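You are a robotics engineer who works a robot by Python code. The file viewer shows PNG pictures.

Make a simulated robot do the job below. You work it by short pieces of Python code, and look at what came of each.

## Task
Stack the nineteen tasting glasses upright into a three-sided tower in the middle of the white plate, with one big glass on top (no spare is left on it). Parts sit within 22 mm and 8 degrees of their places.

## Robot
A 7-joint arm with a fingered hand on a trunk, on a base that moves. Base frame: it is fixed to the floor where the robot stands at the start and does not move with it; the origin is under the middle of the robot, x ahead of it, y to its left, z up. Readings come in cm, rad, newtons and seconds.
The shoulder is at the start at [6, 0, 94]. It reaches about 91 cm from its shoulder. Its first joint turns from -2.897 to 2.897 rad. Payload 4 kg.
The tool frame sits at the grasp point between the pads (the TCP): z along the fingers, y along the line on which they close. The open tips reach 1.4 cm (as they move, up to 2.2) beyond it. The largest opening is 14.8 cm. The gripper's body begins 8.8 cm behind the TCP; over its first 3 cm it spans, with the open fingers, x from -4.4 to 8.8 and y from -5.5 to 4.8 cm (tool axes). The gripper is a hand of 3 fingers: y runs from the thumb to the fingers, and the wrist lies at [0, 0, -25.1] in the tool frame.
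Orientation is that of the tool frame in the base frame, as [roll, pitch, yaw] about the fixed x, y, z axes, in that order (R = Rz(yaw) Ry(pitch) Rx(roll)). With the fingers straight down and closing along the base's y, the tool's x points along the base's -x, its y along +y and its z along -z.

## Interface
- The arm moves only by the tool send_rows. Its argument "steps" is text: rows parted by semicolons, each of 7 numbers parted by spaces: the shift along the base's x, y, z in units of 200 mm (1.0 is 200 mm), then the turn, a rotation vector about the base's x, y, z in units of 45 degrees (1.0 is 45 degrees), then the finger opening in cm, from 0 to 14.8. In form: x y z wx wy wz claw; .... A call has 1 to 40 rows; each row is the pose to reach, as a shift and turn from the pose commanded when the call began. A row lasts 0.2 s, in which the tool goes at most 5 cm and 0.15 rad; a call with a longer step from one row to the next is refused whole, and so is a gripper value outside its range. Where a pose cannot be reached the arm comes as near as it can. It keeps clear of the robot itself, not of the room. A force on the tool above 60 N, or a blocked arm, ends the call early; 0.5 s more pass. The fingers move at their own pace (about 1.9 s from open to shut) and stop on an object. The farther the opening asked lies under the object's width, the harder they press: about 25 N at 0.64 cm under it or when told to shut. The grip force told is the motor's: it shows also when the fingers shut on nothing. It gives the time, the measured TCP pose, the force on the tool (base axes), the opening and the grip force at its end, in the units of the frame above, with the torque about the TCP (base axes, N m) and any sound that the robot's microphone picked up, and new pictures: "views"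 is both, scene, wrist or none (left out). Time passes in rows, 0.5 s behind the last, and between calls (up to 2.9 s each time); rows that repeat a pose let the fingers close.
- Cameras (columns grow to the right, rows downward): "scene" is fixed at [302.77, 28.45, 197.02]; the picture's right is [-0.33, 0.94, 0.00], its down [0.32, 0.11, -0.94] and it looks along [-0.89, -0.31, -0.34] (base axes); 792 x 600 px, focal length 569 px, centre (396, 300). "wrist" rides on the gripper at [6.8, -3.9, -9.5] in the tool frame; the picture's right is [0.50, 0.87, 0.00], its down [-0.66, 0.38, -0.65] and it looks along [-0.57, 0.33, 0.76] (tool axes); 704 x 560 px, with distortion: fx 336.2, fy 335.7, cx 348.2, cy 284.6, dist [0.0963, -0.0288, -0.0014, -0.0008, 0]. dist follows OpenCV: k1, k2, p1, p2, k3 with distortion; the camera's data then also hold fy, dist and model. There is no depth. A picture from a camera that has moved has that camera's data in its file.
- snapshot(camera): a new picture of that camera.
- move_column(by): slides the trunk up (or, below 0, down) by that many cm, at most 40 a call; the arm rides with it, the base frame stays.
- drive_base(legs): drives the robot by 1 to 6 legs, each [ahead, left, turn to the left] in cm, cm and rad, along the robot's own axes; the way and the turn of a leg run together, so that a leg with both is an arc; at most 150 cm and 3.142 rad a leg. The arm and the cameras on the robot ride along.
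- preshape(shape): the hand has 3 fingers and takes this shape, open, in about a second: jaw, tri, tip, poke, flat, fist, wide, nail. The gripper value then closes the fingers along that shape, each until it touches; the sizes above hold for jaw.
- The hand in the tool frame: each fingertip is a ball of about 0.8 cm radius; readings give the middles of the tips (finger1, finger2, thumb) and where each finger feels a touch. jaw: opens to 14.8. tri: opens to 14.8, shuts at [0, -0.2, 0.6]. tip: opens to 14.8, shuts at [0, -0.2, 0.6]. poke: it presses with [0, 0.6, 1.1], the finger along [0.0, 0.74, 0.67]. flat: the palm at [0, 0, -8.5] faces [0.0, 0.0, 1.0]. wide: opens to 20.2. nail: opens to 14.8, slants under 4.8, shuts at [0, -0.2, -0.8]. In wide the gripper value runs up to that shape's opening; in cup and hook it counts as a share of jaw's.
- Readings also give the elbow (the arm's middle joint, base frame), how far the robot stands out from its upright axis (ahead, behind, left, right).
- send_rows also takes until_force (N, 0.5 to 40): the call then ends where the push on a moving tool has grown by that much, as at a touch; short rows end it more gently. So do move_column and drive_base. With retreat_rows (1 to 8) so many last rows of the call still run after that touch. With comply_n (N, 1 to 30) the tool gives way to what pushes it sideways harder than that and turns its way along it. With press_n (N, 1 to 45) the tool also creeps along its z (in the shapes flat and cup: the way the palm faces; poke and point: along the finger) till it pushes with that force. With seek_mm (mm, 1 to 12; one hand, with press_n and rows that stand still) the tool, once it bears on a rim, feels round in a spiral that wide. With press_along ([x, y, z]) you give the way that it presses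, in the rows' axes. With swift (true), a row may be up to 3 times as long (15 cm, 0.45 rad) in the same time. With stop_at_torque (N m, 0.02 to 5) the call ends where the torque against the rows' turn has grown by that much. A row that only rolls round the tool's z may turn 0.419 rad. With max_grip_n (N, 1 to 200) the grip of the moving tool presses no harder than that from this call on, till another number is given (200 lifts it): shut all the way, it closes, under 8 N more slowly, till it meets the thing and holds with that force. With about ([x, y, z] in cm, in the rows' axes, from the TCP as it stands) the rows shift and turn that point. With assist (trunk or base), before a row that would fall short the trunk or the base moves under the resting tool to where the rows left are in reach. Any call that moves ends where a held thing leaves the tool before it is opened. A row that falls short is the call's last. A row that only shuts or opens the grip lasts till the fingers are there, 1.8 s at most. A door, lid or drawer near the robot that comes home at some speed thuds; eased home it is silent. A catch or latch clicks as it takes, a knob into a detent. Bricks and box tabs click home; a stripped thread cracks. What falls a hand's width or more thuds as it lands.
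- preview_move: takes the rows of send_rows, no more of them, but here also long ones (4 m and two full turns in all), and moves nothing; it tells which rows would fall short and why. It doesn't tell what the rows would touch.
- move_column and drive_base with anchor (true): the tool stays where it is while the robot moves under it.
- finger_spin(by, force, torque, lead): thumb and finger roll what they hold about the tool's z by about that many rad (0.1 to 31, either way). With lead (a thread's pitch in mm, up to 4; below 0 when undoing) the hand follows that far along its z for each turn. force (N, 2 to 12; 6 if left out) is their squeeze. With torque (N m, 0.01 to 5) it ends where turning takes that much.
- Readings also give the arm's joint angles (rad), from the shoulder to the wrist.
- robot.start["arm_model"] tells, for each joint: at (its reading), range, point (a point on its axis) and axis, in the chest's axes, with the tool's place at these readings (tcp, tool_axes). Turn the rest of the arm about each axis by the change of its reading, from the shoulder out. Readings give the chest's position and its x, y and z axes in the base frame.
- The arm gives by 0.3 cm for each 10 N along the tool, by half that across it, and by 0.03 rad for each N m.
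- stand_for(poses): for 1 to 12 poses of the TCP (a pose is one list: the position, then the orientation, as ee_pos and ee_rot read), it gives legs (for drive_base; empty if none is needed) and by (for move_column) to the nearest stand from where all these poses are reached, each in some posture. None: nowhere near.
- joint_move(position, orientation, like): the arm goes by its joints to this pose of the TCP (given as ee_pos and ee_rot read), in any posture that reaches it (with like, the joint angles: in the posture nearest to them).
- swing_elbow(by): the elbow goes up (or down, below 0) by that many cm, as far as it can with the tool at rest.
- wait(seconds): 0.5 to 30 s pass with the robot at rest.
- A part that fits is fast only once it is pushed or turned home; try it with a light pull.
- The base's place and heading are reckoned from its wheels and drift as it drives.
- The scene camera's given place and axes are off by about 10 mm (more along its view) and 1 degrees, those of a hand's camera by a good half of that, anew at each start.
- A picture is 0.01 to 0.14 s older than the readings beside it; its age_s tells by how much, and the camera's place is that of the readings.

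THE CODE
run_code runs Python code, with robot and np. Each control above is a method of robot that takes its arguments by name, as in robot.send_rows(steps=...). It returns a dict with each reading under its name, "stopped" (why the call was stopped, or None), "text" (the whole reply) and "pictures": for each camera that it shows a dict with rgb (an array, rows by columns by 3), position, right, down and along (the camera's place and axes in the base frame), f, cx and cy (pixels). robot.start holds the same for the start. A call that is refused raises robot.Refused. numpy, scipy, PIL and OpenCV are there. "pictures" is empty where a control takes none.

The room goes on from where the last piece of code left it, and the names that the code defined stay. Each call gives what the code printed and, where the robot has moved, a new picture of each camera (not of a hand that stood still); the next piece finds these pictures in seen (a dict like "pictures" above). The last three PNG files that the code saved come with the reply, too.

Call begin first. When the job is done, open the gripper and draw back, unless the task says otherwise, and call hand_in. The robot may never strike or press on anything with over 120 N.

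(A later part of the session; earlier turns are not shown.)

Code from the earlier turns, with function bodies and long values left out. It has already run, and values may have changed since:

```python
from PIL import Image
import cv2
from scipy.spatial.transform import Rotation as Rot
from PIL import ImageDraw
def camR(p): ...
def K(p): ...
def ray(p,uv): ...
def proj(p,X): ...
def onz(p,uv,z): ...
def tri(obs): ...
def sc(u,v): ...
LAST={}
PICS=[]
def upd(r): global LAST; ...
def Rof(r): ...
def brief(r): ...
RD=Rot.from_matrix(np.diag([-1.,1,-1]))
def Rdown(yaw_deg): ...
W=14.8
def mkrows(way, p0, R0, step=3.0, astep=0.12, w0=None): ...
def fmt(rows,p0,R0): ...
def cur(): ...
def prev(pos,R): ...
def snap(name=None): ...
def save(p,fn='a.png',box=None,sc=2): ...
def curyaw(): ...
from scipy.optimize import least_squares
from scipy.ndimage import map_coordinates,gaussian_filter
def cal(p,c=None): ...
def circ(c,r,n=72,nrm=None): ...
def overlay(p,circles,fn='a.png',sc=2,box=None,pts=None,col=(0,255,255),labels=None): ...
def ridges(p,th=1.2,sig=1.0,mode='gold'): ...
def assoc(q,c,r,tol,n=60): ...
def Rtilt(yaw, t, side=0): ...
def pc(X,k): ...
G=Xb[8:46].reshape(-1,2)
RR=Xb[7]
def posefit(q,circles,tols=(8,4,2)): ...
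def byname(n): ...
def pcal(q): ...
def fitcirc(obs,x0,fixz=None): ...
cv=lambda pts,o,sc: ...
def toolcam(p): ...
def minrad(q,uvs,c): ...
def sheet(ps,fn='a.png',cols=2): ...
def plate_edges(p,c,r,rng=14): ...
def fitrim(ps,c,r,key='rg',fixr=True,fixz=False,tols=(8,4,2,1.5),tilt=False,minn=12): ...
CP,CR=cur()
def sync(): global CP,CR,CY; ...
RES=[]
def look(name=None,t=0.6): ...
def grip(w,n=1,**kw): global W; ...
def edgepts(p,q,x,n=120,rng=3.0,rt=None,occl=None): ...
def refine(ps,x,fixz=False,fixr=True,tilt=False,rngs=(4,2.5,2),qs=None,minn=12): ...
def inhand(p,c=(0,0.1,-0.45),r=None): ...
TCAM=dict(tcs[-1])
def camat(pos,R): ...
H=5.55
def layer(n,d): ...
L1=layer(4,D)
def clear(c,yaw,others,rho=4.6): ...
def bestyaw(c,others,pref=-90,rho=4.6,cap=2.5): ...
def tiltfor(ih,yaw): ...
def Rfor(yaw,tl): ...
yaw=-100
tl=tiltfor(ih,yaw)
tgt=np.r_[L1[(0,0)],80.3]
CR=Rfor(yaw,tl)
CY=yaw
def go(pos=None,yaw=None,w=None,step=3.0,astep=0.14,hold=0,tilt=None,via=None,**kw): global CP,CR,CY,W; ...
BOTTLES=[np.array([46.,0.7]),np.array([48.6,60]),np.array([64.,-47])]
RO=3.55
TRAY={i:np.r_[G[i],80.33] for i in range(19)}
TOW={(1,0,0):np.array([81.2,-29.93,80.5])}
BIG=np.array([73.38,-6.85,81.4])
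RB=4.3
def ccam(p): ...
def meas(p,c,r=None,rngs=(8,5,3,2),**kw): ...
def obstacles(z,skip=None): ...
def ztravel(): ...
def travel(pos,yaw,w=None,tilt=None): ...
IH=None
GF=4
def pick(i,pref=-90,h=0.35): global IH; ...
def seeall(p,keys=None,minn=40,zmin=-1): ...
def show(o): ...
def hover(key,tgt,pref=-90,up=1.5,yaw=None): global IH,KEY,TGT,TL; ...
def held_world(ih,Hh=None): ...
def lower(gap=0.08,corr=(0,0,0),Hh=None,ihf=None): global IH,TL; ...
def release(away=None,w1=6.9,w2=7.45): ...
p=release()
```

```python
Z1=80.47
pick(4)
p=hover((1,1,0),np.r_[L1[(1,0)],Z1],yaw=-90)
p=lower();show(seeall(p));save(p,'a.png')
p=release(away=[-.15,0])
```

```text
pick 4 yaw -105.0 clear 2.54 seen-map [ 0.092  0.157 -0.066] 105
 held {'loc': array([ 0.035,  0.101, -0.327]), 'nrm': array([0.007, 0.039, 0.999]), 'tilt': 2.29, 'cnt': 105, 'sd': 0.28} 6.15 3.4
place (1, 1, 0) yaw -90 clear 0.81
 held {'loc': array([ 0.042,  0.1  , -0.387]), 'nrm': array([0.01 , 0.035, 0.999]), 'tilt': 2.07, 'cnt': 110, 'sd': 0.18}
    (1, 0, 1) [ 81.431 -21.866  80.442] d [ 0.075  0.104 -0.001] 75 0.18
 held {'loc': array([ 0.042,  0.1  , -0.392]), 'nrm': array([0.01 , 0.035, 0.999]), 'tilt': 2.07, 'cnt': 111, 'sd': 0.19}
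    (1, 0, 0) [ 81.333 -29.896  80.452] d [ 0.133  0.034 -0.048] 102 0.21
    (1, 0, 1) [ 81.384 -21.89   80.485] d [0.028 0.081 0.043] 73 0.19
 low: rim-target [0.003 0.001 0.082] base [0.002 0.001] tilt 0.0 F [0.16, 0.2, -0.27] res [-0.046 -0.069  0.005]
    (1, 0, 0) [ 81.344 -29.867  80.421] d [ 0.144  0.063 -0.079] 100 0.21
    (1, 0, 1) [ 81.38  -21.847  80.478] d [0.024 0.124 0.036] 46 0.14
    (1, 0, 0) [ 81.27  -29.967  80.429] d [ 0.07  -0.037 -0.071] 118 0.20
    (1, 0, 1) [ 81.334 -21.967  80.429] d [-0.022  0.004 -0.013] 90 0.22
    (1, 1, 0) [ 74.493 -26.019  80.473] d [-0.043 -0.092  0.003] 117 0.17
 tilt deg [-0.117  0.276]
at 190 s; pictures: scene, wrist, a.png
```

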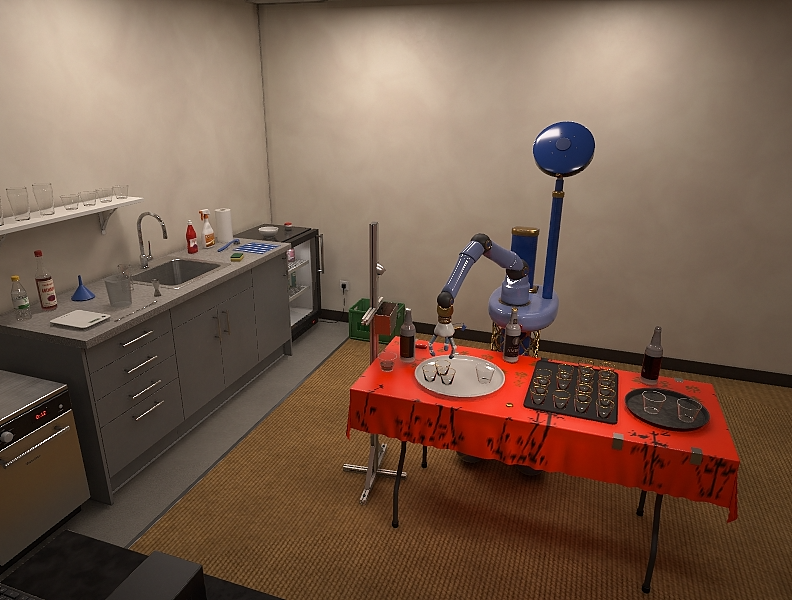

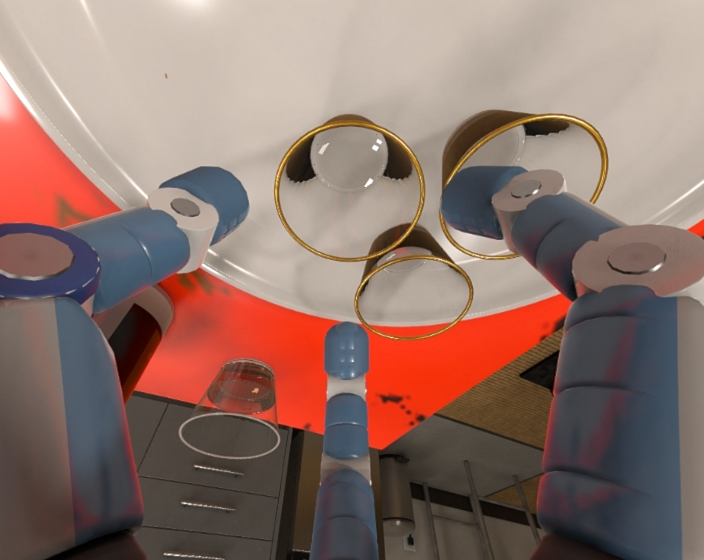

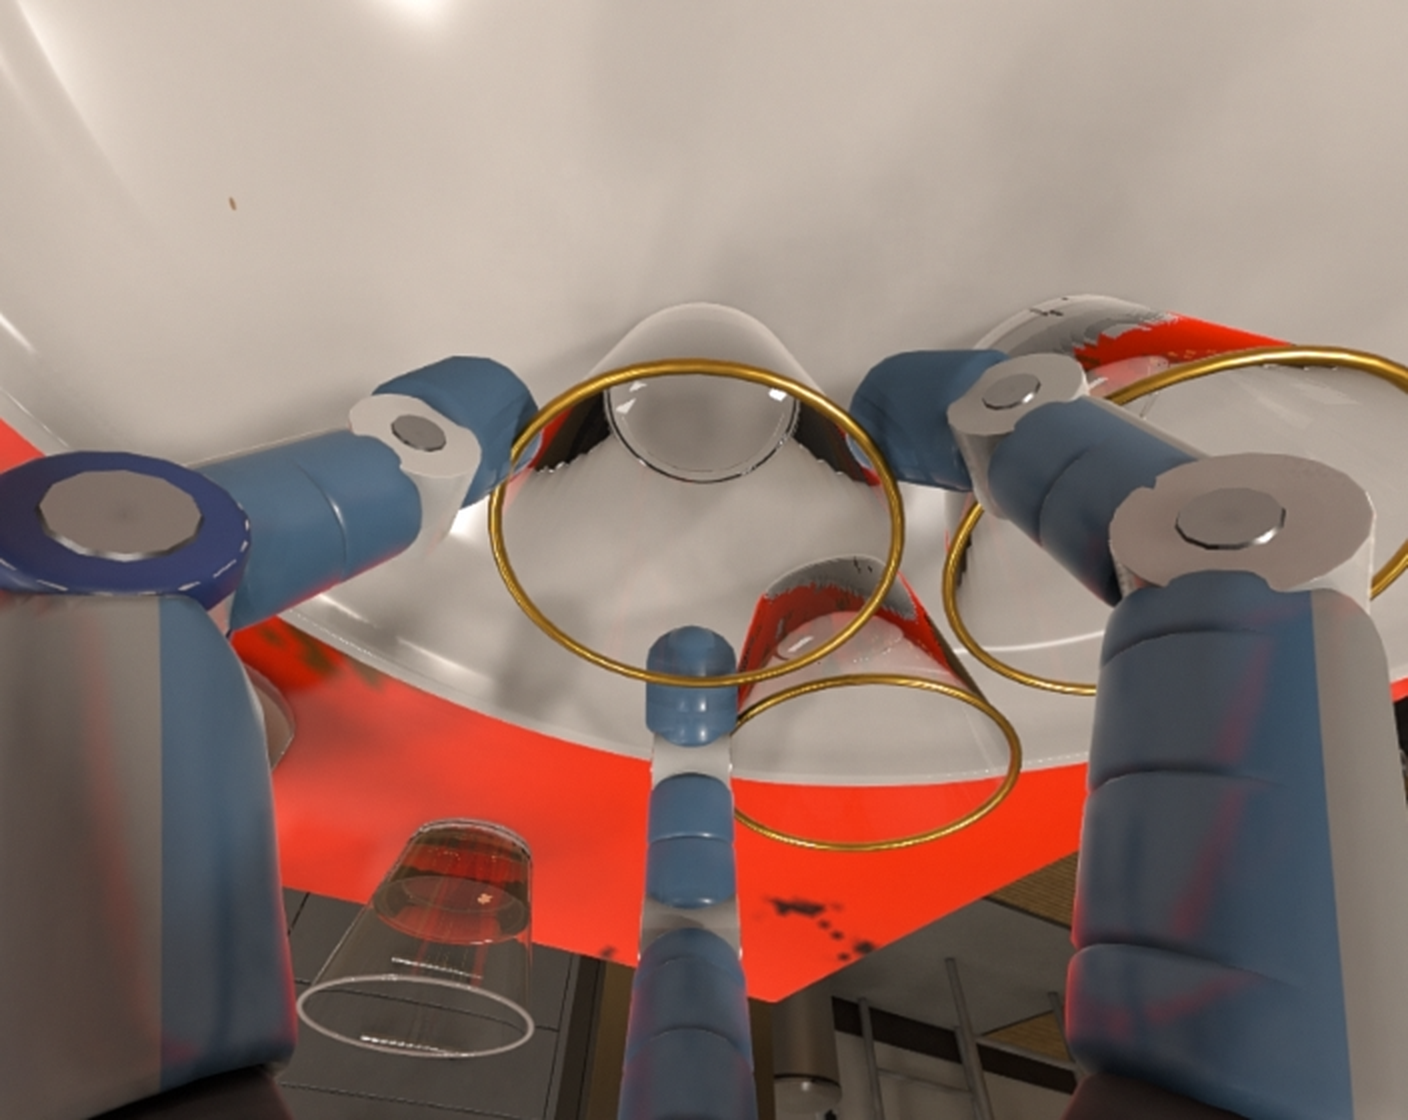

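```python
def plainfit(p,q,x,tilt=False,fixr=True,rngs=(8,5,3,2),fixz=False,n=120,hw=None):
    # thin plain rim: centre of the band with the most local contrast
    if 'ct' not in p:
        a=p['rgb'].astype(np.float32);g=a[...,1]
        hp=gaussian_filter(g,.6)-cv2.medianBlur(p['rgb'][...,1].copy(),11).astype(np.float32)
        p['ct']=gaussian_filter(np.minimum(np.abs(hp),45),1.3)
    x=np.array(x,float);x=np.r_[x,np.zeros(6-len(x))];free=np.array([1,1,not fixz,not fixr,tilt,tilt],bool)
    for rng in rngs:
        P=circ(x[:3],x[3],n,x[4:6]);uv=proj(q,P);tg=np.roll(uv,-1,0)-np.roll(uv,1,0);tg/=np.linalg.norm(tg,axis=1,keepdims=True);nn=np.c_[-tg[:,1],tg[:,0]]
        t=np.arange(-rng,rng+.01,.2);s_=uv[:,None]+t[None,:,None]*nn[:,None]
        v=map_coordinates(p['ct'],[s_[...,1],s_[...,0]],order=1,mode='constant');v=(v+np.roll(v,1,0)+np.roll(v,-1,0))/3
        k=v.argmax(1);ok=(v.max(1)>4)&(k>0)&(k<len(t)-1);pt=uv+t[k][:,None]*nn
        def f(y):
            z=x.copy();z[free]=y;return ((proj(q,circ(z[:3],z[3],n,z[4:6]))-pt)*nn).sum(1)[ok]
        o=least_squares(f,x[free],loss='cauchy',f_scale=.6);x[free]=o.x
    return x,int(ok.sum()),float(np.median(np.abs(o.fun)))
def drawc(p,q,xs,fn='a.png',box=None,sc=2):
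    im=Image.fromarray(p['rgb']).resize((704*sc,560*sc),Image.LANCZOS);d=ImageDraw.Draw(im)
    for x in xs:
        x=np.r_[x,np.zeros(6-len(x))]
        for u,v in (proj(q,circ(x[:3],x[3],48,x[4:6]))+.5)*sc: d.ellipse((u-1.2,v-1.2,u+1.2,v+1.2),fill=(0,200,255))
    if box: im=im.crop([b*sc for b in box])
    im.save(fn)
travel(BIG,-105,w=10.4);p0=look();print(plainfit(p0,ccam(p0),[*BIG,RB]))
go([*BIG[:2],84.2],step=2);p=look();x,cnt,sd=plainfit(p,ccam(p),[*BIG,RB]);print(x,cnt,sd)
for rr in(4.2,4.25,4.3,4.35): print(rr,plainfit(p0,ccam(p0),[*BIG,rr])[0][:3],plainfit(p,ccam(p),[*BIG,rr])[0][:3])
drawc(p,ccam(p),[x],box=(150,80,550,400),sc=4)
```

```text
(array([73.521, -6.721, 81.197,  4.3  ,  0.   ,  0.   ]), 116, 0.1754661747446652)
[73.524 -6.727 81.246  4.3    0.     0.   ] 107 0.20648402393787413
4.2 [73.476 -6.551 81.669] [73.479 -6.557 81.535]
4.25 [73.498 -6.636 81.433] [73.502 -6.642 81.391]
4.3 [73.521 -6.721 81.197] [73.524 -6.727 81.246]
4.35 [73.543 -6.806 80.961] [73.547 -6.812 81.101]
at 196 s; pictures: scene, wrist, a.png
```

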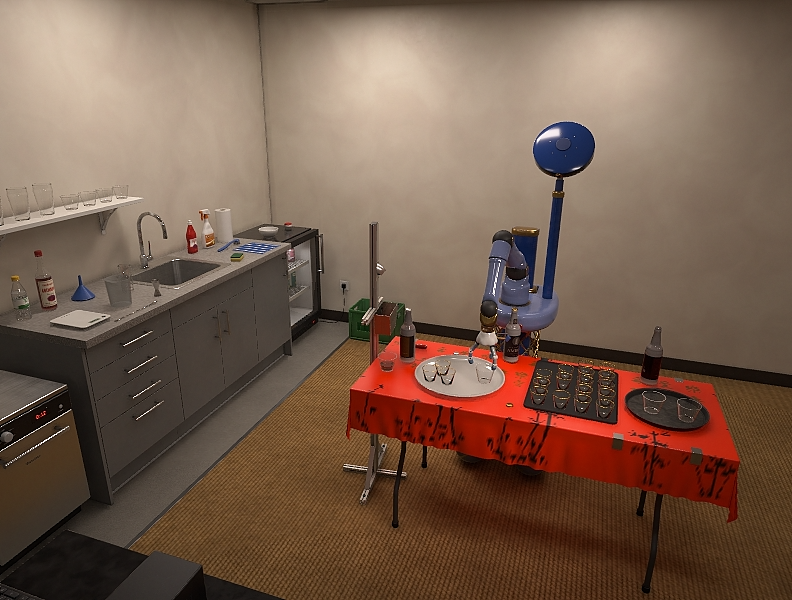

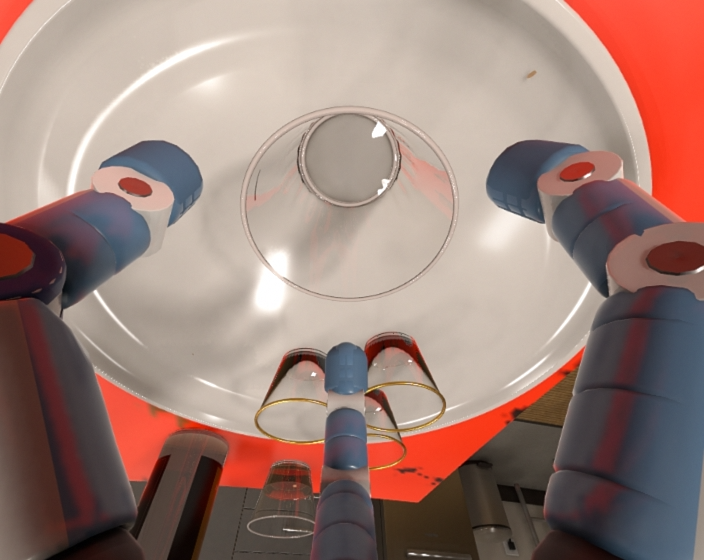

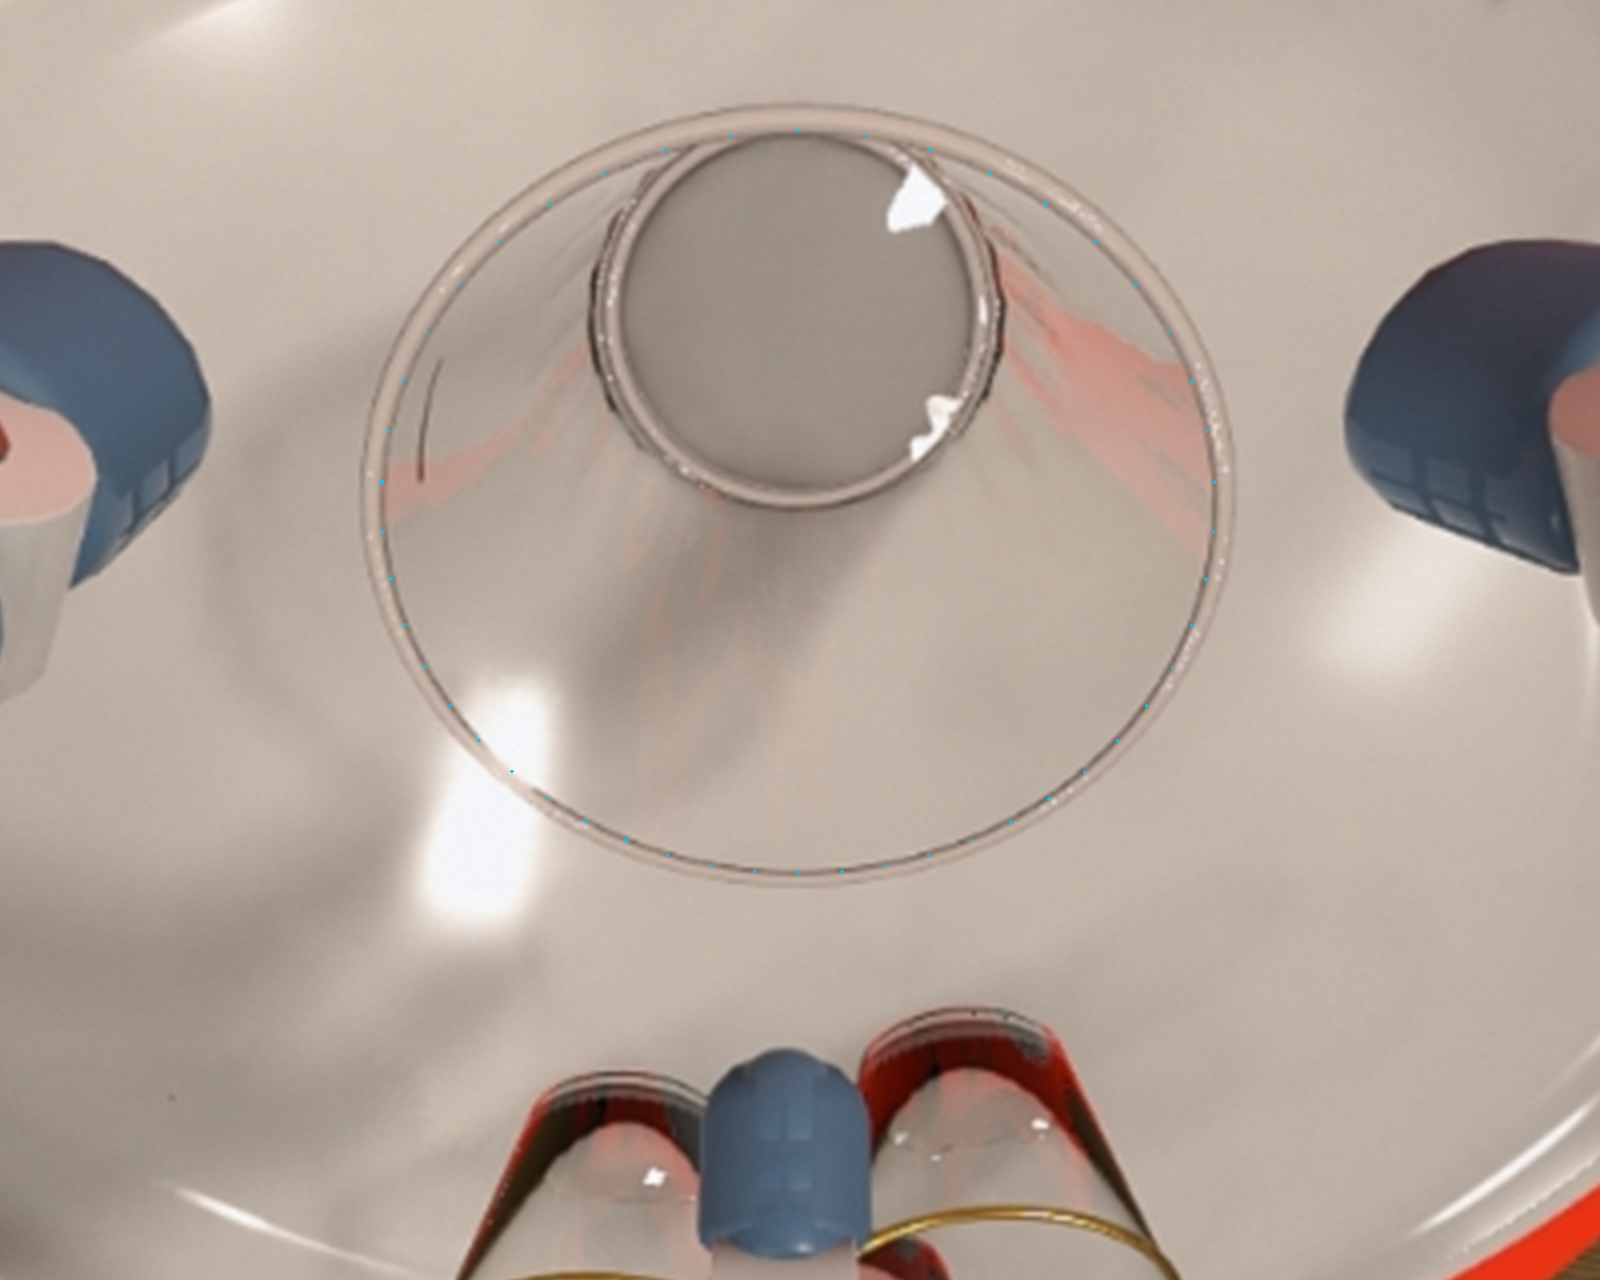

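```python
RB=4.27;BIG=np.array([73.51,-6.68,81.33])
go(BIG-CR.apply([.03,.1,-.4]),step=.8,hold=1)
r=grip(0,1,max_grip_n=GF);print(r['width'],r.get('touch'));assert 7<r['width']<8.7
go(CP+[0,0,2],step=.6);go(CP+[0,0,6],step=2);p=look(t=2)
def inhandB(p):
    x,cnt,sd=plainfit(p,TCAM,[0.05,.1,-.42,RB],tilt=True,rngs=(8,5,3,2))
    nrm=Rot.from_rotvec([x[4],x[5],0]).apply([0,0,1])
    return dict(loc=x[:3],nrm=nrm,tilt=round(float(np.degrees(np.arccos(nrm[2]))),2),cnt=cnt,sd=round(sd,2),x=x)
IH=inhandB(p);print(IH,LAST['mean force'])
BIG=None;park=np.array([51.5,21.,81.2])
yaw,cl=bestyaw(park,obstacles(81),-100,rho=6.3);print(yaw,cl)
travel(park,yaw);go(park-CR.apply(IH['loc'])+[0,0,1.0],step=2);p=look();IH=inhandB(p);print(IH)
drawc(p,TCAM,[IH['x']],box=(150,80,550,400),sc=3)
```

```text
8.01 [[3.53, 1.91, 0.38], [-3.43, 1.91, 0.35], [0.04, -4.54, -0.12]]
{'loc': array([ 0.1  , -0.078, -0.328]), 'nrm': array([-0.024, -0.   ,  1.   ]), 'tilt': 1.37, 'cnt': 94, 'sd': 0.21, 'x': array([ 0.1  , -0.078, -0.328,  4.27 ,  0.   , -0.024])} [-0.06, -0.03, -0.12]
-68.0 2.6061807079398944
{'loc': array([ 0.18 , -0.127, -0.602]), 'nrm': array([-0.002,  0.001,  1.   ]), 'tilt': 0.12, 'cnt': 107, 'sd': 0.2, 'x': array([ 0.18 , -0.127, -0.602,  4.27 , -0.001, -0.002])}
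at 209 s; pictures: scene, wrist, a.png
```

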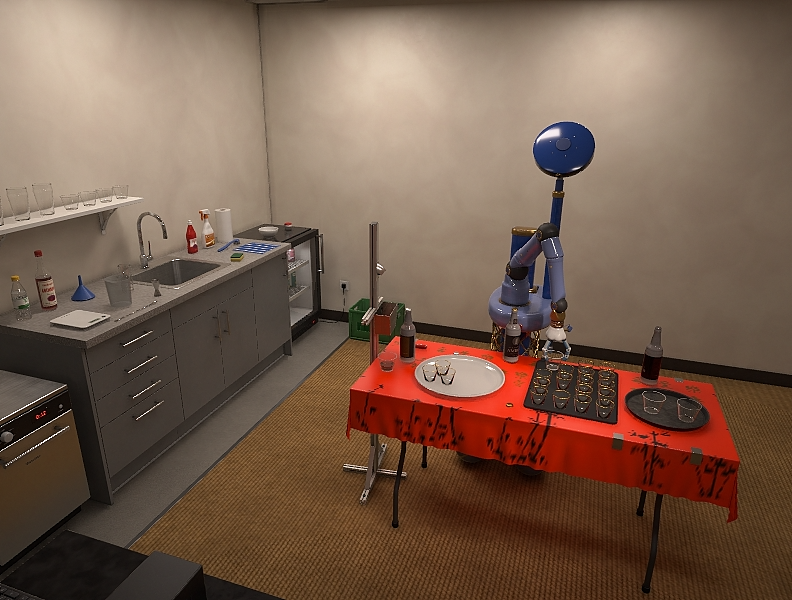

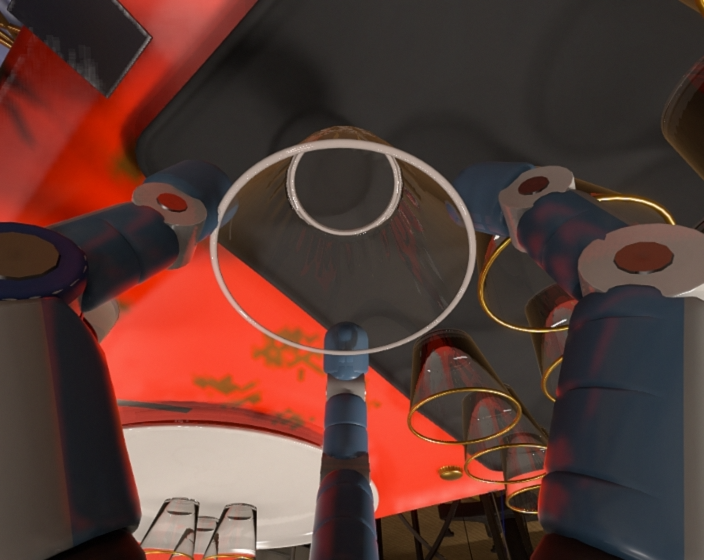

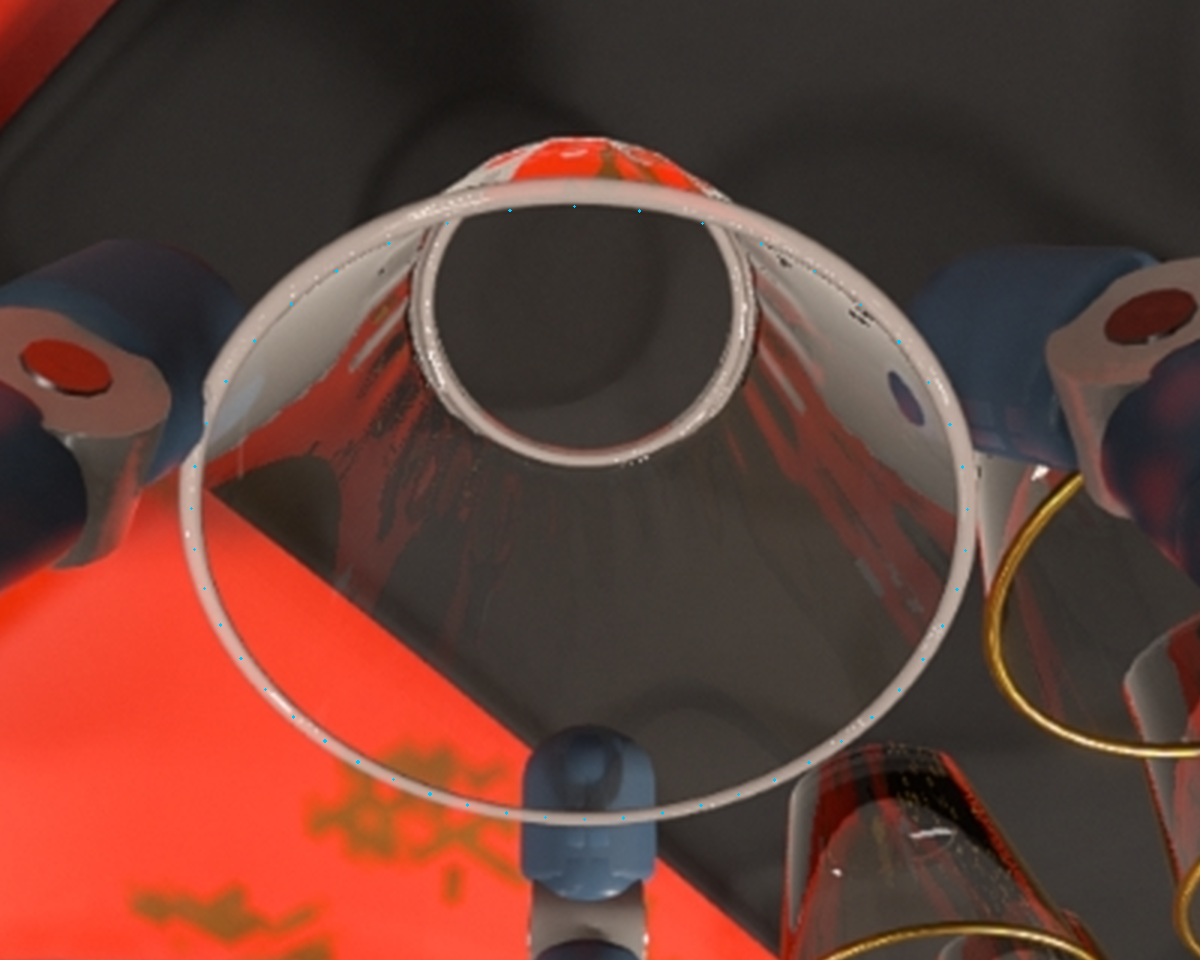

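```python
r=go(CP-[0,0,1.5],step=.06,until_force=1.3);print(r['ee_pos'],r['force'],r['stopped'] is not None)
p=look();pB0=p;print(inhandB(p),LAST['mean force'],RES[-1])
grip(9.0,1);grip(9.8,1);p=look();pB1=p
go(CP+[0,0,2.5],step=.5);p=look();pB2=p;x,cnt,sd=plainfit(p,ccam(p),[*park,4.37]);print(x,cnt,sd);BIG=x[:3].copy()
pick(8)
p=hover((1,1,1),np.r_[L1[(1,1)],Z1],yaw=-150)
p=lower();show(seeall(p))
p=release(away=.15*np.array([np.cos(np.radians(120)),np.sin(np.radians(120))]))
```

```text
STOPPED stopped in row 23: the force on the tool changed by as much as was ask
[51.68, 20.96, 80.81] [-0.2, -0.5, -0.4] True
{'loc': array([ 0.185, -0.141, -0.625]), 'nrm': array([0.   , 0.007, 1.   ]), 'tilt': 0.42, 'cnt': 102, 'sd': 0.19, 'x': array([ 0.185, -0.141, -0.625,  4.27 , -0.007,  0.   ])} [-0.05, 0.31, -0.25] [ 0.07   0.023  0.     8.126  3.914 -1.766]
[51.418 21.098 81.353  4.37   0.     0.   ] 115 0.34880981780266335
pick 8 yaw -105.0 clear 2.54 seen-map [0.22  0.159 0.123] 112
 held {'loc': array([-0.066,  0.16 , -0.22 ]), 'nrm': array([-0.023,  0.014,  1.   ]), 'tilt': 1.54, 'cnt': 109, 'sd': 0.36} 6.02 4.0
place (1, 1, 1) yaw -150 clear 0.98
 held {'loc': array([ 0.084,  0.152, -0.433]), 'nrm': array([-0.006, -0.027,  1.   ]), 'tilt': 1.57, 'cnt': 109, 'sd': 0.21}
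    (1, 0, 0) [ 81.4   -29.872  80.746] d [0.2   0.058 0.246] 53 0.30
    (1, 0, 1) [ 81.491 -22.013  80.683] d [ 0.135 -0.043  0.241] 80 0.20
    (1, 1, 0) [ 74.581 -26.395  80.401] d [ 0.087 -0.376 -0.072] 101 0.43
 held {'loc': array([ 0.085,  0.155, -0.428]), 'nrm': array([-0.007, -0.034,  0.999]), 'tilt': 1.98, 'cnt': 108, 'sd': 0.27}
    (1, 0, 1) [ 81.464 -22.001  80.658] d [ 0.108 -0.03   0.216] 76 0.18
    (1, 1, 0) [ 74.619 -26.107  80.616] d [ 0.126 -0.088  0.143] 101 0.27
 low: rim-target [-0.003 -0.023  0.128] base [ 0.057 -0.006] tilt 0.6 F [-0.2, -0.68, 1.85] res [-0.036 -0.053 -0.107]
    (1, 0, 1) [ 81.474 -21.945  80.578] d [0.118 0.026 0.136] 59 0.19
    (1, 1, 0) [ 74.623 -26.049  80.526] d [ 0.129 -0.031  0.053] 99 0.24
    (1, 0, 0) [ 81.335 -30.114  80.366] d [ 0.135 -0.184 -0.134] 57 0.21
    (1, 0, 1) [ 81.456 -21.939  80.566] d [0.1   0.031 0.124] 84 0.20
    (1, 1, 0) [ 74.578 -26.007  80.464] d [ 0.084  0.011 -0.009] 116 0.36
    (1, 1, 1) [ 74.52  -17.996  80.588] d [-0.017  0.03   0.118] 117 0.21
 tilt deg [0.213 0.087]
at 245 s; pictures: scene, wrist
```

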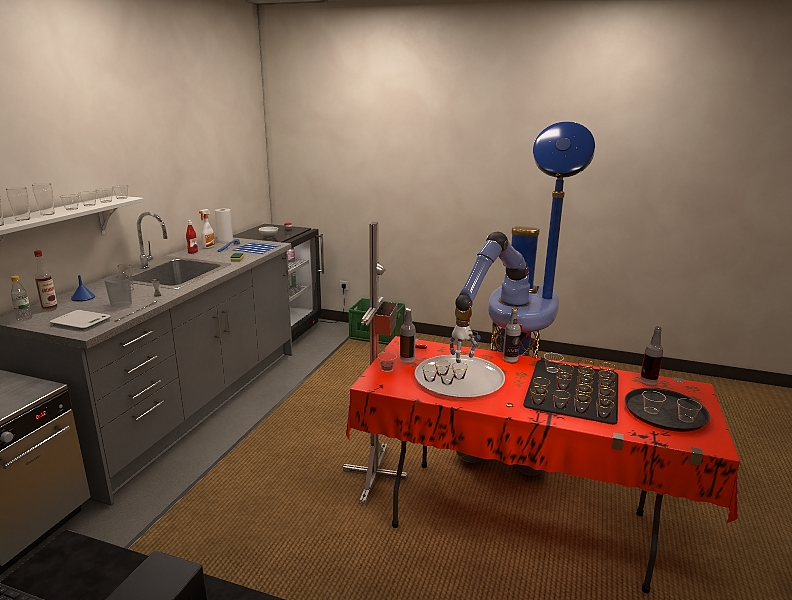

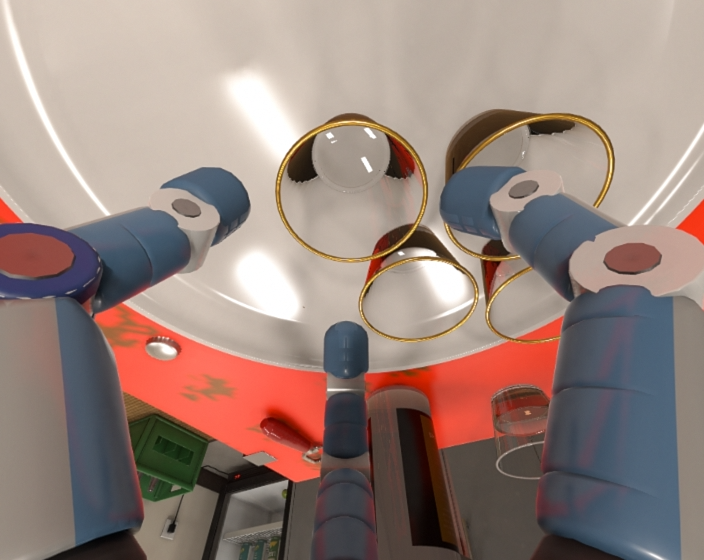

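```python
Q=[q for q in PICS if 'CR' in q]
rt=np.array([(q['CR'].inv()*Rot.from_matrix(q['ee_R'])).as_rotvec()*1000 for q in Q])
rc=np.array([(q['CR'].inv()*Rot.from_matrix(camR(cal(q)).T@camR(TCAM))).as_rotvec()*1000 for q in Q])
dp=np.array([q['ee_pos']-q['CP'] for q in Q]);dc=np.array([cal(q)['position']-ccam(q)['position'] for q in Q])
for q,a,b,c,d in list(zip(Q,rt,rc,dp,dc))[8:]:
    M=(q['CR']*RD.inv()).as_matrix();print(q['CP'].round(0),round(np.degrees(np.arctan2(M[1,0],M[0,0]))),a.round(1),b.round(1),c.round(2),d.round(2))
print(rt.mean(0),rt.std(0),rc.mean(0),rc.std(0))
```

```text
[ 81. -30.  81.] -100 [-1.  -1.   4.3] [ 0.3 -1.5  3.8] [-0.11  0.01 -0.02] [-0.12 -0.02 -0.07]
[ 81. -30.  81.] -100 [-1.  -1.   4.3] [ 0.4 -1.5  3.9] [-0.12  0.01 -0.02] [-0.13 -0.02 -0.06]
[ 81. -30.  81.] -100 [-1.  -1.   4.3] [ 0.4 -1.5  3.8] [-0.11  0.01 -0.02] [-0.12 -0.02 -0.06]
[ 81. -30.  81.] -100 [-1.  -1.   4.3] [ 0.4 -1.5  3.9] [-0.11  0.01 -0.02] [-0.13 -0.02 -0.06]
[ 81. -30.  81.] -100 [-1.  -1.   4.3] [ 0.4 -1.5  3.8] [-0.11  0.01 -0.02] [-0.12 -0.02 -0.06]
[ 81. -30.  80.] -100 [ 0. -0. -0.] [ 0.5 -1.2  0.1] [0. 0. 0.] [-0.16 -0.14  0.06]
[ 81. -30.  80.] -100 [-1.  -1.   4.3] [-0.7 -2.9  4.5] [ 0.01  0.   -0.04] [-0.12 -0.12  0.01]
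[ 81. -30.  80.] -100 [-1.  -1.   4.3] [-0.8 -2.9  4.5] [ 0.01  0.   -0.03] [-0.12 -0.12  0.01]
[ 81. -30.  83.] -100 [-1.  -1.   4.3] [-1.6 -0.3  5. ] [ 0.06 -0.01  0.12] [-0.1   0.01  0.12]
[ 79. -28.  92.] -100 [3.6 4.  4.3] [1.5 3.1 6.4] [-0.01 -0.09  0.12] [-0.07 -0.12  0.11]
[50. 27. 83.] -111 [0.6 7.  3.3] [2.2 5.6 4.6] [-0.04 -0.11  0.08] [-0.08 -0.08  0.07]
[50. 28. 88.] -111 [1.6 6.  6.3] [1.2 4.  5.1] [-0.02 -0.1   0.08] [ 0.01 -0.15  0.09]
[ 81. -22.  85.] -72 [-2.6  2.   6. ] [-2.   0.2  6.3] [0.02 0.01 0.01] [-0.05  0.01 -0.1 ]
[ 81. -22.  82.] -72 [6.  3.1 4.8] [4.  3.6 6.9] [-0.1  -0.15  0.05] [-0.04 -0.17  0.07]
[ 81. -22.  81.] -72 [-3.9  6.5  4.7] [-3.8  5.8  5.8] [-0.06 -0.01  0.15] [-0.05 -0.14  0.09]
[ 81. -22.  80.] -72 [-3.9  6.5  4.7] [-4.1  5.1  7.5] [-0.1  -0.    0.03] [-0.05 -0.13  0.01]
[ 81. -22.  86.] -72 [-0.6  2.   5. ] [0.  1.8 5.9] [-0.04 -0.06  0.05] [-0.07 -0.04  0.05]
[58. 18. 83.] -105 [-2.6 -0.   2. ] [-1.7  1.1  2.2] [0.03 0.01 0.13] [-0.08 -0.14  0.05]
[58. 19. 88.] -105 [-2.6 -0.   2. ] [-1.9  1.5  1.9] [-0.11 -0.02  0.06] [-0.13 -0.15  0.  ]
[ 74. -26.  85.] -90 [-0.7 -3.   6.1] [-0.9 -1.4  5.4] [-0.06 -0.17  0.16] [-0.08 -0.03  0.05]
[ 74. -26.  82.] -90 [-1.1  4.   5.8] [-1.7  4.4  4.4] [-0.12 -0.15  0.15] [-0.1  -0.14  0.07]
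[ 74. -26.  81.] -90 [-1.   4.4  5.8] [1.2 5.  6.8] [-0.04  0.03  0.1 ] [0.06 0.06 0.22]
[ 74. -26.  80.] -90 [-1.   4.4  5.8] [-1.6  3.4  5.6] [-0.05 -0.07  0.01] [-0.22 -0.25  0.04]
[ 74. -26.  86.] -90 [-1.6  5.   3.8] [-1.7  4.6  4.7] [ 0.03 -0.05  0.14] [-0.12 -0.16  0.03]
[73. -7. 92.] -105 [-2.6  6.   1. ] [-2.   3.9  4.8] [-0.06 -0.13  0.03] [-0.19 -0.14  0.03]
[73. -7. 84.] -105 [-1.6  5.   4. ] [-3.7  3.3  5.3] [-0.01  0.02  0.07] [-0.1  -0.15  0.23]
[73. -7. 89.] -105 [-1.6  7.   3. ] [-3.2  3.1  4.3] [-0.04 -0.02  0.2 ] [-0.27 -0.24  0.08]
[52. 21. 82.] -68 [0.6 9.  1.8] [-2.3  6.8  1.5] [-0.15 -0.06  0.12] [-0.15 -0.25  0.12]
[52. 21. 81.] -68 [0.6 9.  1.8] [-0.5  6.5  1.8] [0.07 0.02 0.  ] [-0.09 -0.1  -0.02]
[52. 21. 81.] -68 [0.6 9.  1.8] [-0.5  6.5  1.9] [0.07 0.02 0.  ] [-0.09 -0.1  -0.01]
[52. 21. 83.] -68 [0.6 9.  1.8] [-0.7  8.3  1.6] [ 0.03 -0.1  -0.11] [-0.02 -0.18 -0.07]
[67. 18. 83.] -105 [ 3.6  6.  -0. ] [2.4 6.7 0.6] [-0.15 -0.   -0.1 ] [-0.17 -0.06 -0.06]
[67. 18. 88.] -105 [ 3.6  6.  -0. ] [1.5 6.3 1.9] [-0.11  0.07 -0.16] [-0.08 -0.11 -0.02]
[ 75. -18.  85.] -150 [-1.7  6.2  2.4] [-3.8  6.5  2.5] [-0.09 -0.07 -0.25] [-0.14 -0.06 -0.18]
[ 74. -18.  82.] -150 [ 1.2  6.2 -1.2] [1.1 4.8 0.9] [ 0.01 -0.06 -0.1 ] [-0.09 -0.11 -0.13]
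[ 74. -18.  80.] -150 [ 1.2  4.3 -0.1] [-0.5  1.2  2.1] [-0.03 -0.07 -0.06] [-0.15 -0.14 -0.09]
[ 74. -18.  80.] -150 [ 1.2  4.3 -0.1] [0.9 4.1 0.8] [-0.04 -0.05 -0.11] [-0.21 -0.16  0.05]
[ 74. -18.  86.] -150 [0.6 1.  0.6] [ 0.2  2.3 -0.2] [ 0.01 -0.1  -0.13] [-0.2  -0.04 -0.06]
[-0.108  4.108  3.001] [1.932 3.455 1.933] [-0.229  3.422  3.396] [1.922 3.264 2.009]
at 245 s; pictures: none, as the robot has not moved
```

```python
CR=CR*Rot.from_rotvec([0,.0037,.0032]);CP=CP+[-.07,-.07,-.11]
def locate(p,M=None,rngs=(7,4,2.5,2),ret=False,rprior=.004):
    M=list(TOW.values()) if M is None else M
    d=np.zeros(6)
    cam=lambda d: camat(p['CP']+d[:3],Rot.from_rotvec(d[3:])*p['CR'])
    for rng in rngs:
        q=cam(d);L=[]
        for v in M:
            i,pt,nr=edgepts(p,q,np.r_[v,RR,0,0],120,rng)
            if len(i)>=25: L.append((circ(v,RR,120)[i],pt,nr))
        if not L: return None,0,9
        P,pt,nr=[np.concatenate(z) for z in zip(*L)]
        def f(d):
            r=((proj(cam(d),P)-pt)*nr).sum(1);r=np.sign(r)*.5*np.sqrt(np.log1p((r/.5)**2))
            return np.r_[r,d[:3]/.5,d[3:]/rprior*2]
        o=least_squares(f,d+1e-6,x_scale=[1,1,1,.03,.03,.03]);d=o.x
    return d,len(P),float(np.median(np.abs(o.fun[:-6])))
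def lcam(p,d): return camat(p['CP']+d[:3],Rot.from_rotvec(d[3:])*p['CR'])
def bundle(ps,keys=None,verbose=True,freez=True):
    keys=list(TOW) if keys is None else keys
    n=len(keys);m=len(ps)
    X=np.r_[np.ravel([TOW[k] for k in keys]),np.zeros(6*m)]
    for j,p in enumerate(ps):
        d,_,_=locate(p)
        if d is not None: X[3*n+6*j:3*n+6*j+6]=d
    X0=X.copy();an=np.arange(120)*2*np.pi/120
    for rng in(4,2.5,2):
        A=[]
        for j,p in enumerate(ps):
            q=lcam(p,X[3*n+6*j:3*n+6*j+6]);L=[]
            for a in range(n):
                i,pt,nr=edgepts(p,q,np.r_[X[3*a:3*a+3],RR,0,0],120,rng)
                if len(i)>=25: L.append((np.full(len(i),a),i,pt,nr))
            A.append([np.concatenate(z) for z in zip(*L)] if L else None)
        def f(X):
            out=[]
            for j,(p,a) in enumerate(zip(ps,A)):
                if a is None: continue
                gi,i,pt,nr=a;P=X[:3*n].reshape(-1,3)[gi]+np.c_[RR*np.cos(an[i]),RR*np.sin(an[i]),0*i]
                out.append(((proj(lcam(p,X[3*n+6*j:3*n+6*j+6]),P)-pt)*nr).sum(1))
            r=np.concatenate(out);r=np.sign(r)*.5*np.sqrt(np.log1p((r/.5)**2))
            return np.r_[r,(X[3*n:].reshape(-1,6)/[.1,.1,.1,.003,.003,.003]).ravel(),(X[:3*n]-X0[:3*n])/1.]
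        X=least_squares(f,X+1e-6,x_scale='jac',max_nfev=10).x
    cnt=np.zeros(n,int)
    for a in A:
        if a is not None: cnt+=np.bincount(a[0],minlength=n)
    return {k:(X[3*a:3*a+3],int(cnt[a]),0.) for a,k in enumerate(keys)},X[3*n:].reshape(-1,6)
OFF=np.zeros(3)
def fix(p,tag=''):
    d,cnt,sd=locate(p)
    if d is None or cnt<50 or sd>.45 or np.linalg.norm(d[:3])>.8: print('  no fix',tag,d,cnt,sd);return None
    print('  fix',tag,d[:3],(d[3:]*1000).round(1),cnt,'%.2f'%sd);return d
def hover(key,tgt,yaw,up=1.5,ihf=None):
    global IH,TL,TGT,KEY,OFF
    ihf=ihf or inhand
    KEY=key;TGT=np.array(tgt,float)
    print('place',key,'yaw',yaw,'clear %.2f'%clear(tgt,yaw,obstacles(tgt[2])))
    TL=tiltfor(IH,yaw);travel(tgt,yaw,tilt=TL)
    go(TGT-CR.apply(IH['loc'])+[0,0,up],tilt=TL,step=1.6);p=look();IH=ihf(p);print('  held',IH['loc'],IH['nrm'][:2],IH['cnt'])
    d=fix(p);OFF=np.zeros(3) if d is None else d[:3]
    return p
def lower(gap=0.1,Hh=None,ihf=None):
    global IH,TL,OFF
    Hh=H if Hh is None else Hh;ihf=ihf or inhand
    TL=tiltfor(IH,CY);go(TGT-OFF-Rfor(CY,TL).apply(IH['loc'])+[0,0,gap+.4],tilt=TL,step=.5)
    p=look();IH=ihf(p);c,b,t=held_world(IH,Hh)
    d=fix(p)
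    if d is not None: OFF=.7*d[:3]+.3*OFF
    T=TGT-OFF
    d=np.r_[T[:2]-(.7*b[:2]+.3*c[:2]),T[2]+gap+2.25*np.radians(t)*.7-c[2]]
    assert np.linalg.norm(d[:2])<.5 and -.8<d[2]<0,(d,IH)
    go(CP+d,tilt=TL,step=.12);p=look();IH=ihf(p);c,b,t=held_world(IH,Hh)
    d=fix(p);o=OFF if d is None else d[:3]
    print('  low: rim-target',c+o-TGT,'base',(b+o-TGT)[:2],'tilt %.1f'%t,'F',LAST['mean force']);return p
AFTER=[]
def release(away=None,w1=6.9,w2=7.45):
    grip(w1,1);grip(w1,1)
    a=np.zeros(3) if away is None else np.r_[away,0]
    go(CP+[0,0,.25]+a,tilt=TL,w=w2,step=.15,hold=1)
    go(CP+[0,0,2],tilt=TL,step=.4)
    go(CP+[0,0,4.5],step=1.5);p=look();AFTER.append(p)
    d=fix(p,'after');q=ccam(p) if d is None else lcam(p,d)
    x,cnt,sd=refine([p],[*TGT,RR],rngs=(10,6,3,2),qs=[q]);assert x is not None and cnt>60
    x2,_,_=refine([p],x,rngs=(3,2),qs=[q],tilt=True)
    print('  placed',KEY,'err',x[:3]-TGT,'tilt',np.degrees(x2[4:6]).round(1),cnt)
    for k,v in TOW.items():
        if abs(v[2]-TGT[2])<7 and np.hypot(*(v-TGT)[:2])<9:
            y,cnt,sd=refine([p],[*v,RR],rngs=(6,3,2),qs=[q],minn=50,fixz=True)
            if y is not None: print('     nb',k,(y[:2]-v[:2]).round(2),cnt,end='')
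    print()
    TOW[KEY]=np.r_[x[:2],TGT[2]]
    return p
def unit(a): return np.array([np.cos(np.radians(a)),np.sin(np.radians(a))])
o,dd=bundle([q for q in PICS[-14:] if 'CR' in q and q['CP'][1]<-10]+[q for q in PICS if 'CR' in q and abs(q['CP'][2]-86)<.6 and q['CP'][1]<-20]);show(o);print(dd[:,:3])
```

```text
(1, 0, 0) [ 81.328 -29.952  80.568] d [ 0.128 -0.022  0.068] 406 0.00
    (1, 0, 1) [ 81.43  -21.975  80.567] d [ 0.074 -0.005  0.125] 571 0.00
    (1, 1, 0) [ 74.58  -26.032  80.551] d [ 0.087 -0.013  0.078] 625 0.00
    (1, 1, 1) [ 74.489 -18.067  80.609] d [-0.031 -0.071  0.021] 292 0.00
[[-0.06   0.049 -0.114]
 [-0.032  0.034 -0.083]
 [ 0.017 -0.003 -0.058]
 [-0.045 -0.007  0.027]
 [-0.019 -0.053  0.009]
 [ 0.067 -0.005  0.114]
 [ 0.071 -0.013  0.102]]
at 245 s; pictures: none, as the robot has not moved
```

```python
Z1=80.48
for k,(x,_,_) in o.items(): TOW[k]=np.r_[x[:2]-[.06,.03],Z1]
def put(i,key,xy,z,yaw,away,**kw):
    pick(i);hover(key,np.r_[xy,z],yaw);lower(**kw);return release(None if away is None else .15*unit(away))
put(12,(1,0,2),L1[(0,2)],Z1,-90,60)
put(9,(1,2,0),L1[(2,0)],Z1,-90,180);
```

```text
pick 12 yaw -90.0 clear 3.93 seen-map [ 0.075  0.155 -0.044] 116
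 held {'loc': array([-0.025,  0.11 , -0.431]), 'nrm': array([ 0.012, -0.006,  1.   ]), 'tilt': 0.78, 'cnt': 106, 'sd': 0.4} 6.29 3.8
place (1, 0, 2) yaw -90 clear 1.02
  held [ 0.008  0.077 -0.455] [0.004 0.008] 110
  fix  [ 0.056  0.034 -0.042] [0.2 3.3 2.5] 337 0.20
  fix  [ 0.028 -0.011 -0.01 ] [-1.1  1.1  2. ] 312 0.21
  fix  [ 0.035  0.044 -0.028] [-1.3  1.8  2.4] 294 0.21
  low: rim-target [0.009 0.077 0.098] base [0.002 0.087] tilt 0.1 F [-0.18, -0.05, -0.23]
  fix after [ 0.117 -0.027 -0.081] [-2.2  1.8  1.9] 389 0.36
  placed (1, 0, 2) err [-0.006  0.086  0.01 ] tilt [0.  0.4] 118
     nb (1, 0, 1) [ 0.01 -0.03] 115     nb (1, 1, 1) [-0.  0.] 96
pick 9 yaw -135.0 clear 2.55 seen-map [0.129 0.011 0.059] 110
 held {'loc': array([ 0.045,  0.073, -0.463]), 'nrm': array([ 0.006, -0.027,  1.   ]), 'tilt': 1.56, 'cnt': 109, 'sd': 0.35} 6.2 4.0
place (1, 2, 0) yaw -90 clear 0.88
  held [ 0.     0.124 -0.437] [-0.003 -0.021] 112
  fix  [ 0.004 -0.053 -0.057] [-1.9 -1.  -0.3] 322 0.19
  fix  [ 0.018 -0.048 -0.071] [-2.9 -1.6  0.1] 314 0.19
  fix  [ 0.027  0.005 -0.077] [-2.3 -1.9 -0.4] 303 0.19
  low: rim-target [-0.144 -0.013  0.134] base [ 0.133 -0.005] tilt 2.9 F [0.12, 0.12, -0.23]
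  fix after [0.002 0.004 0.026] [ 0.1 -1.5 -1.2] 417 0.21
  placed (1, 2, 0) err [-0.134  0.066  0.028] tilt [0.3 0.1] 116
     nb (1, 1, 0) [0.02 0.  ] 119     nb (1, 1, 1) [-0.01 -0.  ] 96
at 298 s; pictures: scene, wrist
```

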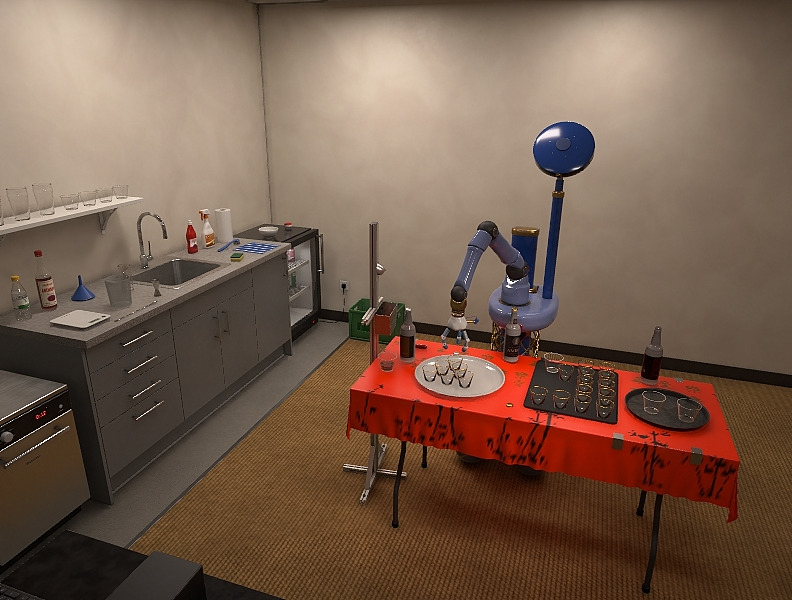

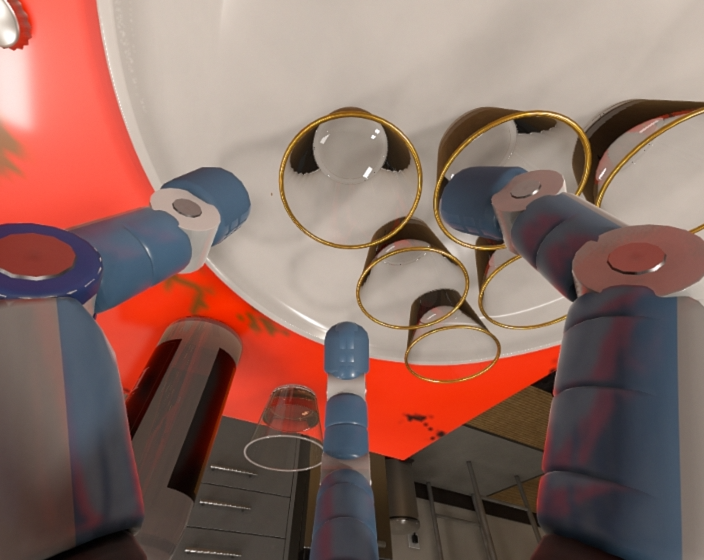

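```python
GF=2.5
put(15,(1,1,2),L1[(1,2)],Z1,-150,120)
put(5,(1,0,3),L1[(0,3)],Z1,-90,60);
```

```text
pick 15 yaw -100.0 clear 2.52 seen-map [ 0.01   0.145 -0.005] 111
 held {'loc': array([ 0.022,  0.105, -0.3  ]), 'nrm': array([ 0.002, -0.006,  1.   ]), 'tilt': 0.38, 'cnt': 105, 'sd': 0.23} 6.26 2.6
place (1, 1, 2) yaw -150 clear 0.91
  held [ 0.102  0.092 -0.36 ] [-0.002 -0.001] 107
  fix  [-0.006  0.045  0.001] [-5.1  2.4  1.3] 403 0.32
  fix  [-0.046  0.146 -0.03 ] [-4.   3.2  1.9] 376 0.33
  fix  [-0.045  0.1    0.01 ] [-3.8  3.3  2. ] 388 0.35
  low: rim-target [ 0.021 -0.003  0.19 ] base [-0.052 -0.051] tilt 0.9 F [0.09, -0.41, 0.02]
  fix after [-0.069  0.069 -0.015] [-7.6  3.   4.4] 531 0.35
  placed (1, 1, 2) err [0.048 0.035 0.053] tilt [-0.6  0.5] 115
     nb (1, 1, 1) [-0.04  0.  ] 114     nb (1, 0, 2) [ 0.03 -0.04] 96
pick 5 yaw -105.0 clear 2.54 seen-map [0.134 0.076 0.052] 116
 held {'loc': array([ 0.1  ,  0.114, -0.383]), 'nrm': array([-0.015, -0.021,  1.   ]), 'tilt': 1.47, 'cnt': 105, 'sd': 0.44} 6.15 2.4
place (1, 0, 3) yaw -90 clear 0.92
  held [ 0.09   0.103 -0.429] [-0.007 -0.012] 112
  fix  [ 0.059  0.142 -0.021] [-4.9 -1.3 -2.1] 450 0.22
  fix  [ 0.03   0.085 -0.072] [-1.4 -0.7  3.7] 394 0.34
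  fix  [ 0.067  0.046 -0.017] [-0.7 -1.2  3.5] 366 0.34
  low: rim-target [ 0.025 -0.054  0.142] base [ 0.03  -0.053] tilt 0.1 F [-0.28, 0.36, -0.2]
  fix after [ 0.069  0.067 -0.008] [-3.4  1.9  0.7] 538 0.36
  placed (1, 0, 3) err [-0.013 -0.049 -0.007] tilt [-0.1  0.1] 120
     nb (1, 0, 2) [-0.06 -0.26] 118     nb (1, 1, 2) [-0. -0.] 97
at 351 s; pictures: scene, wrist
```

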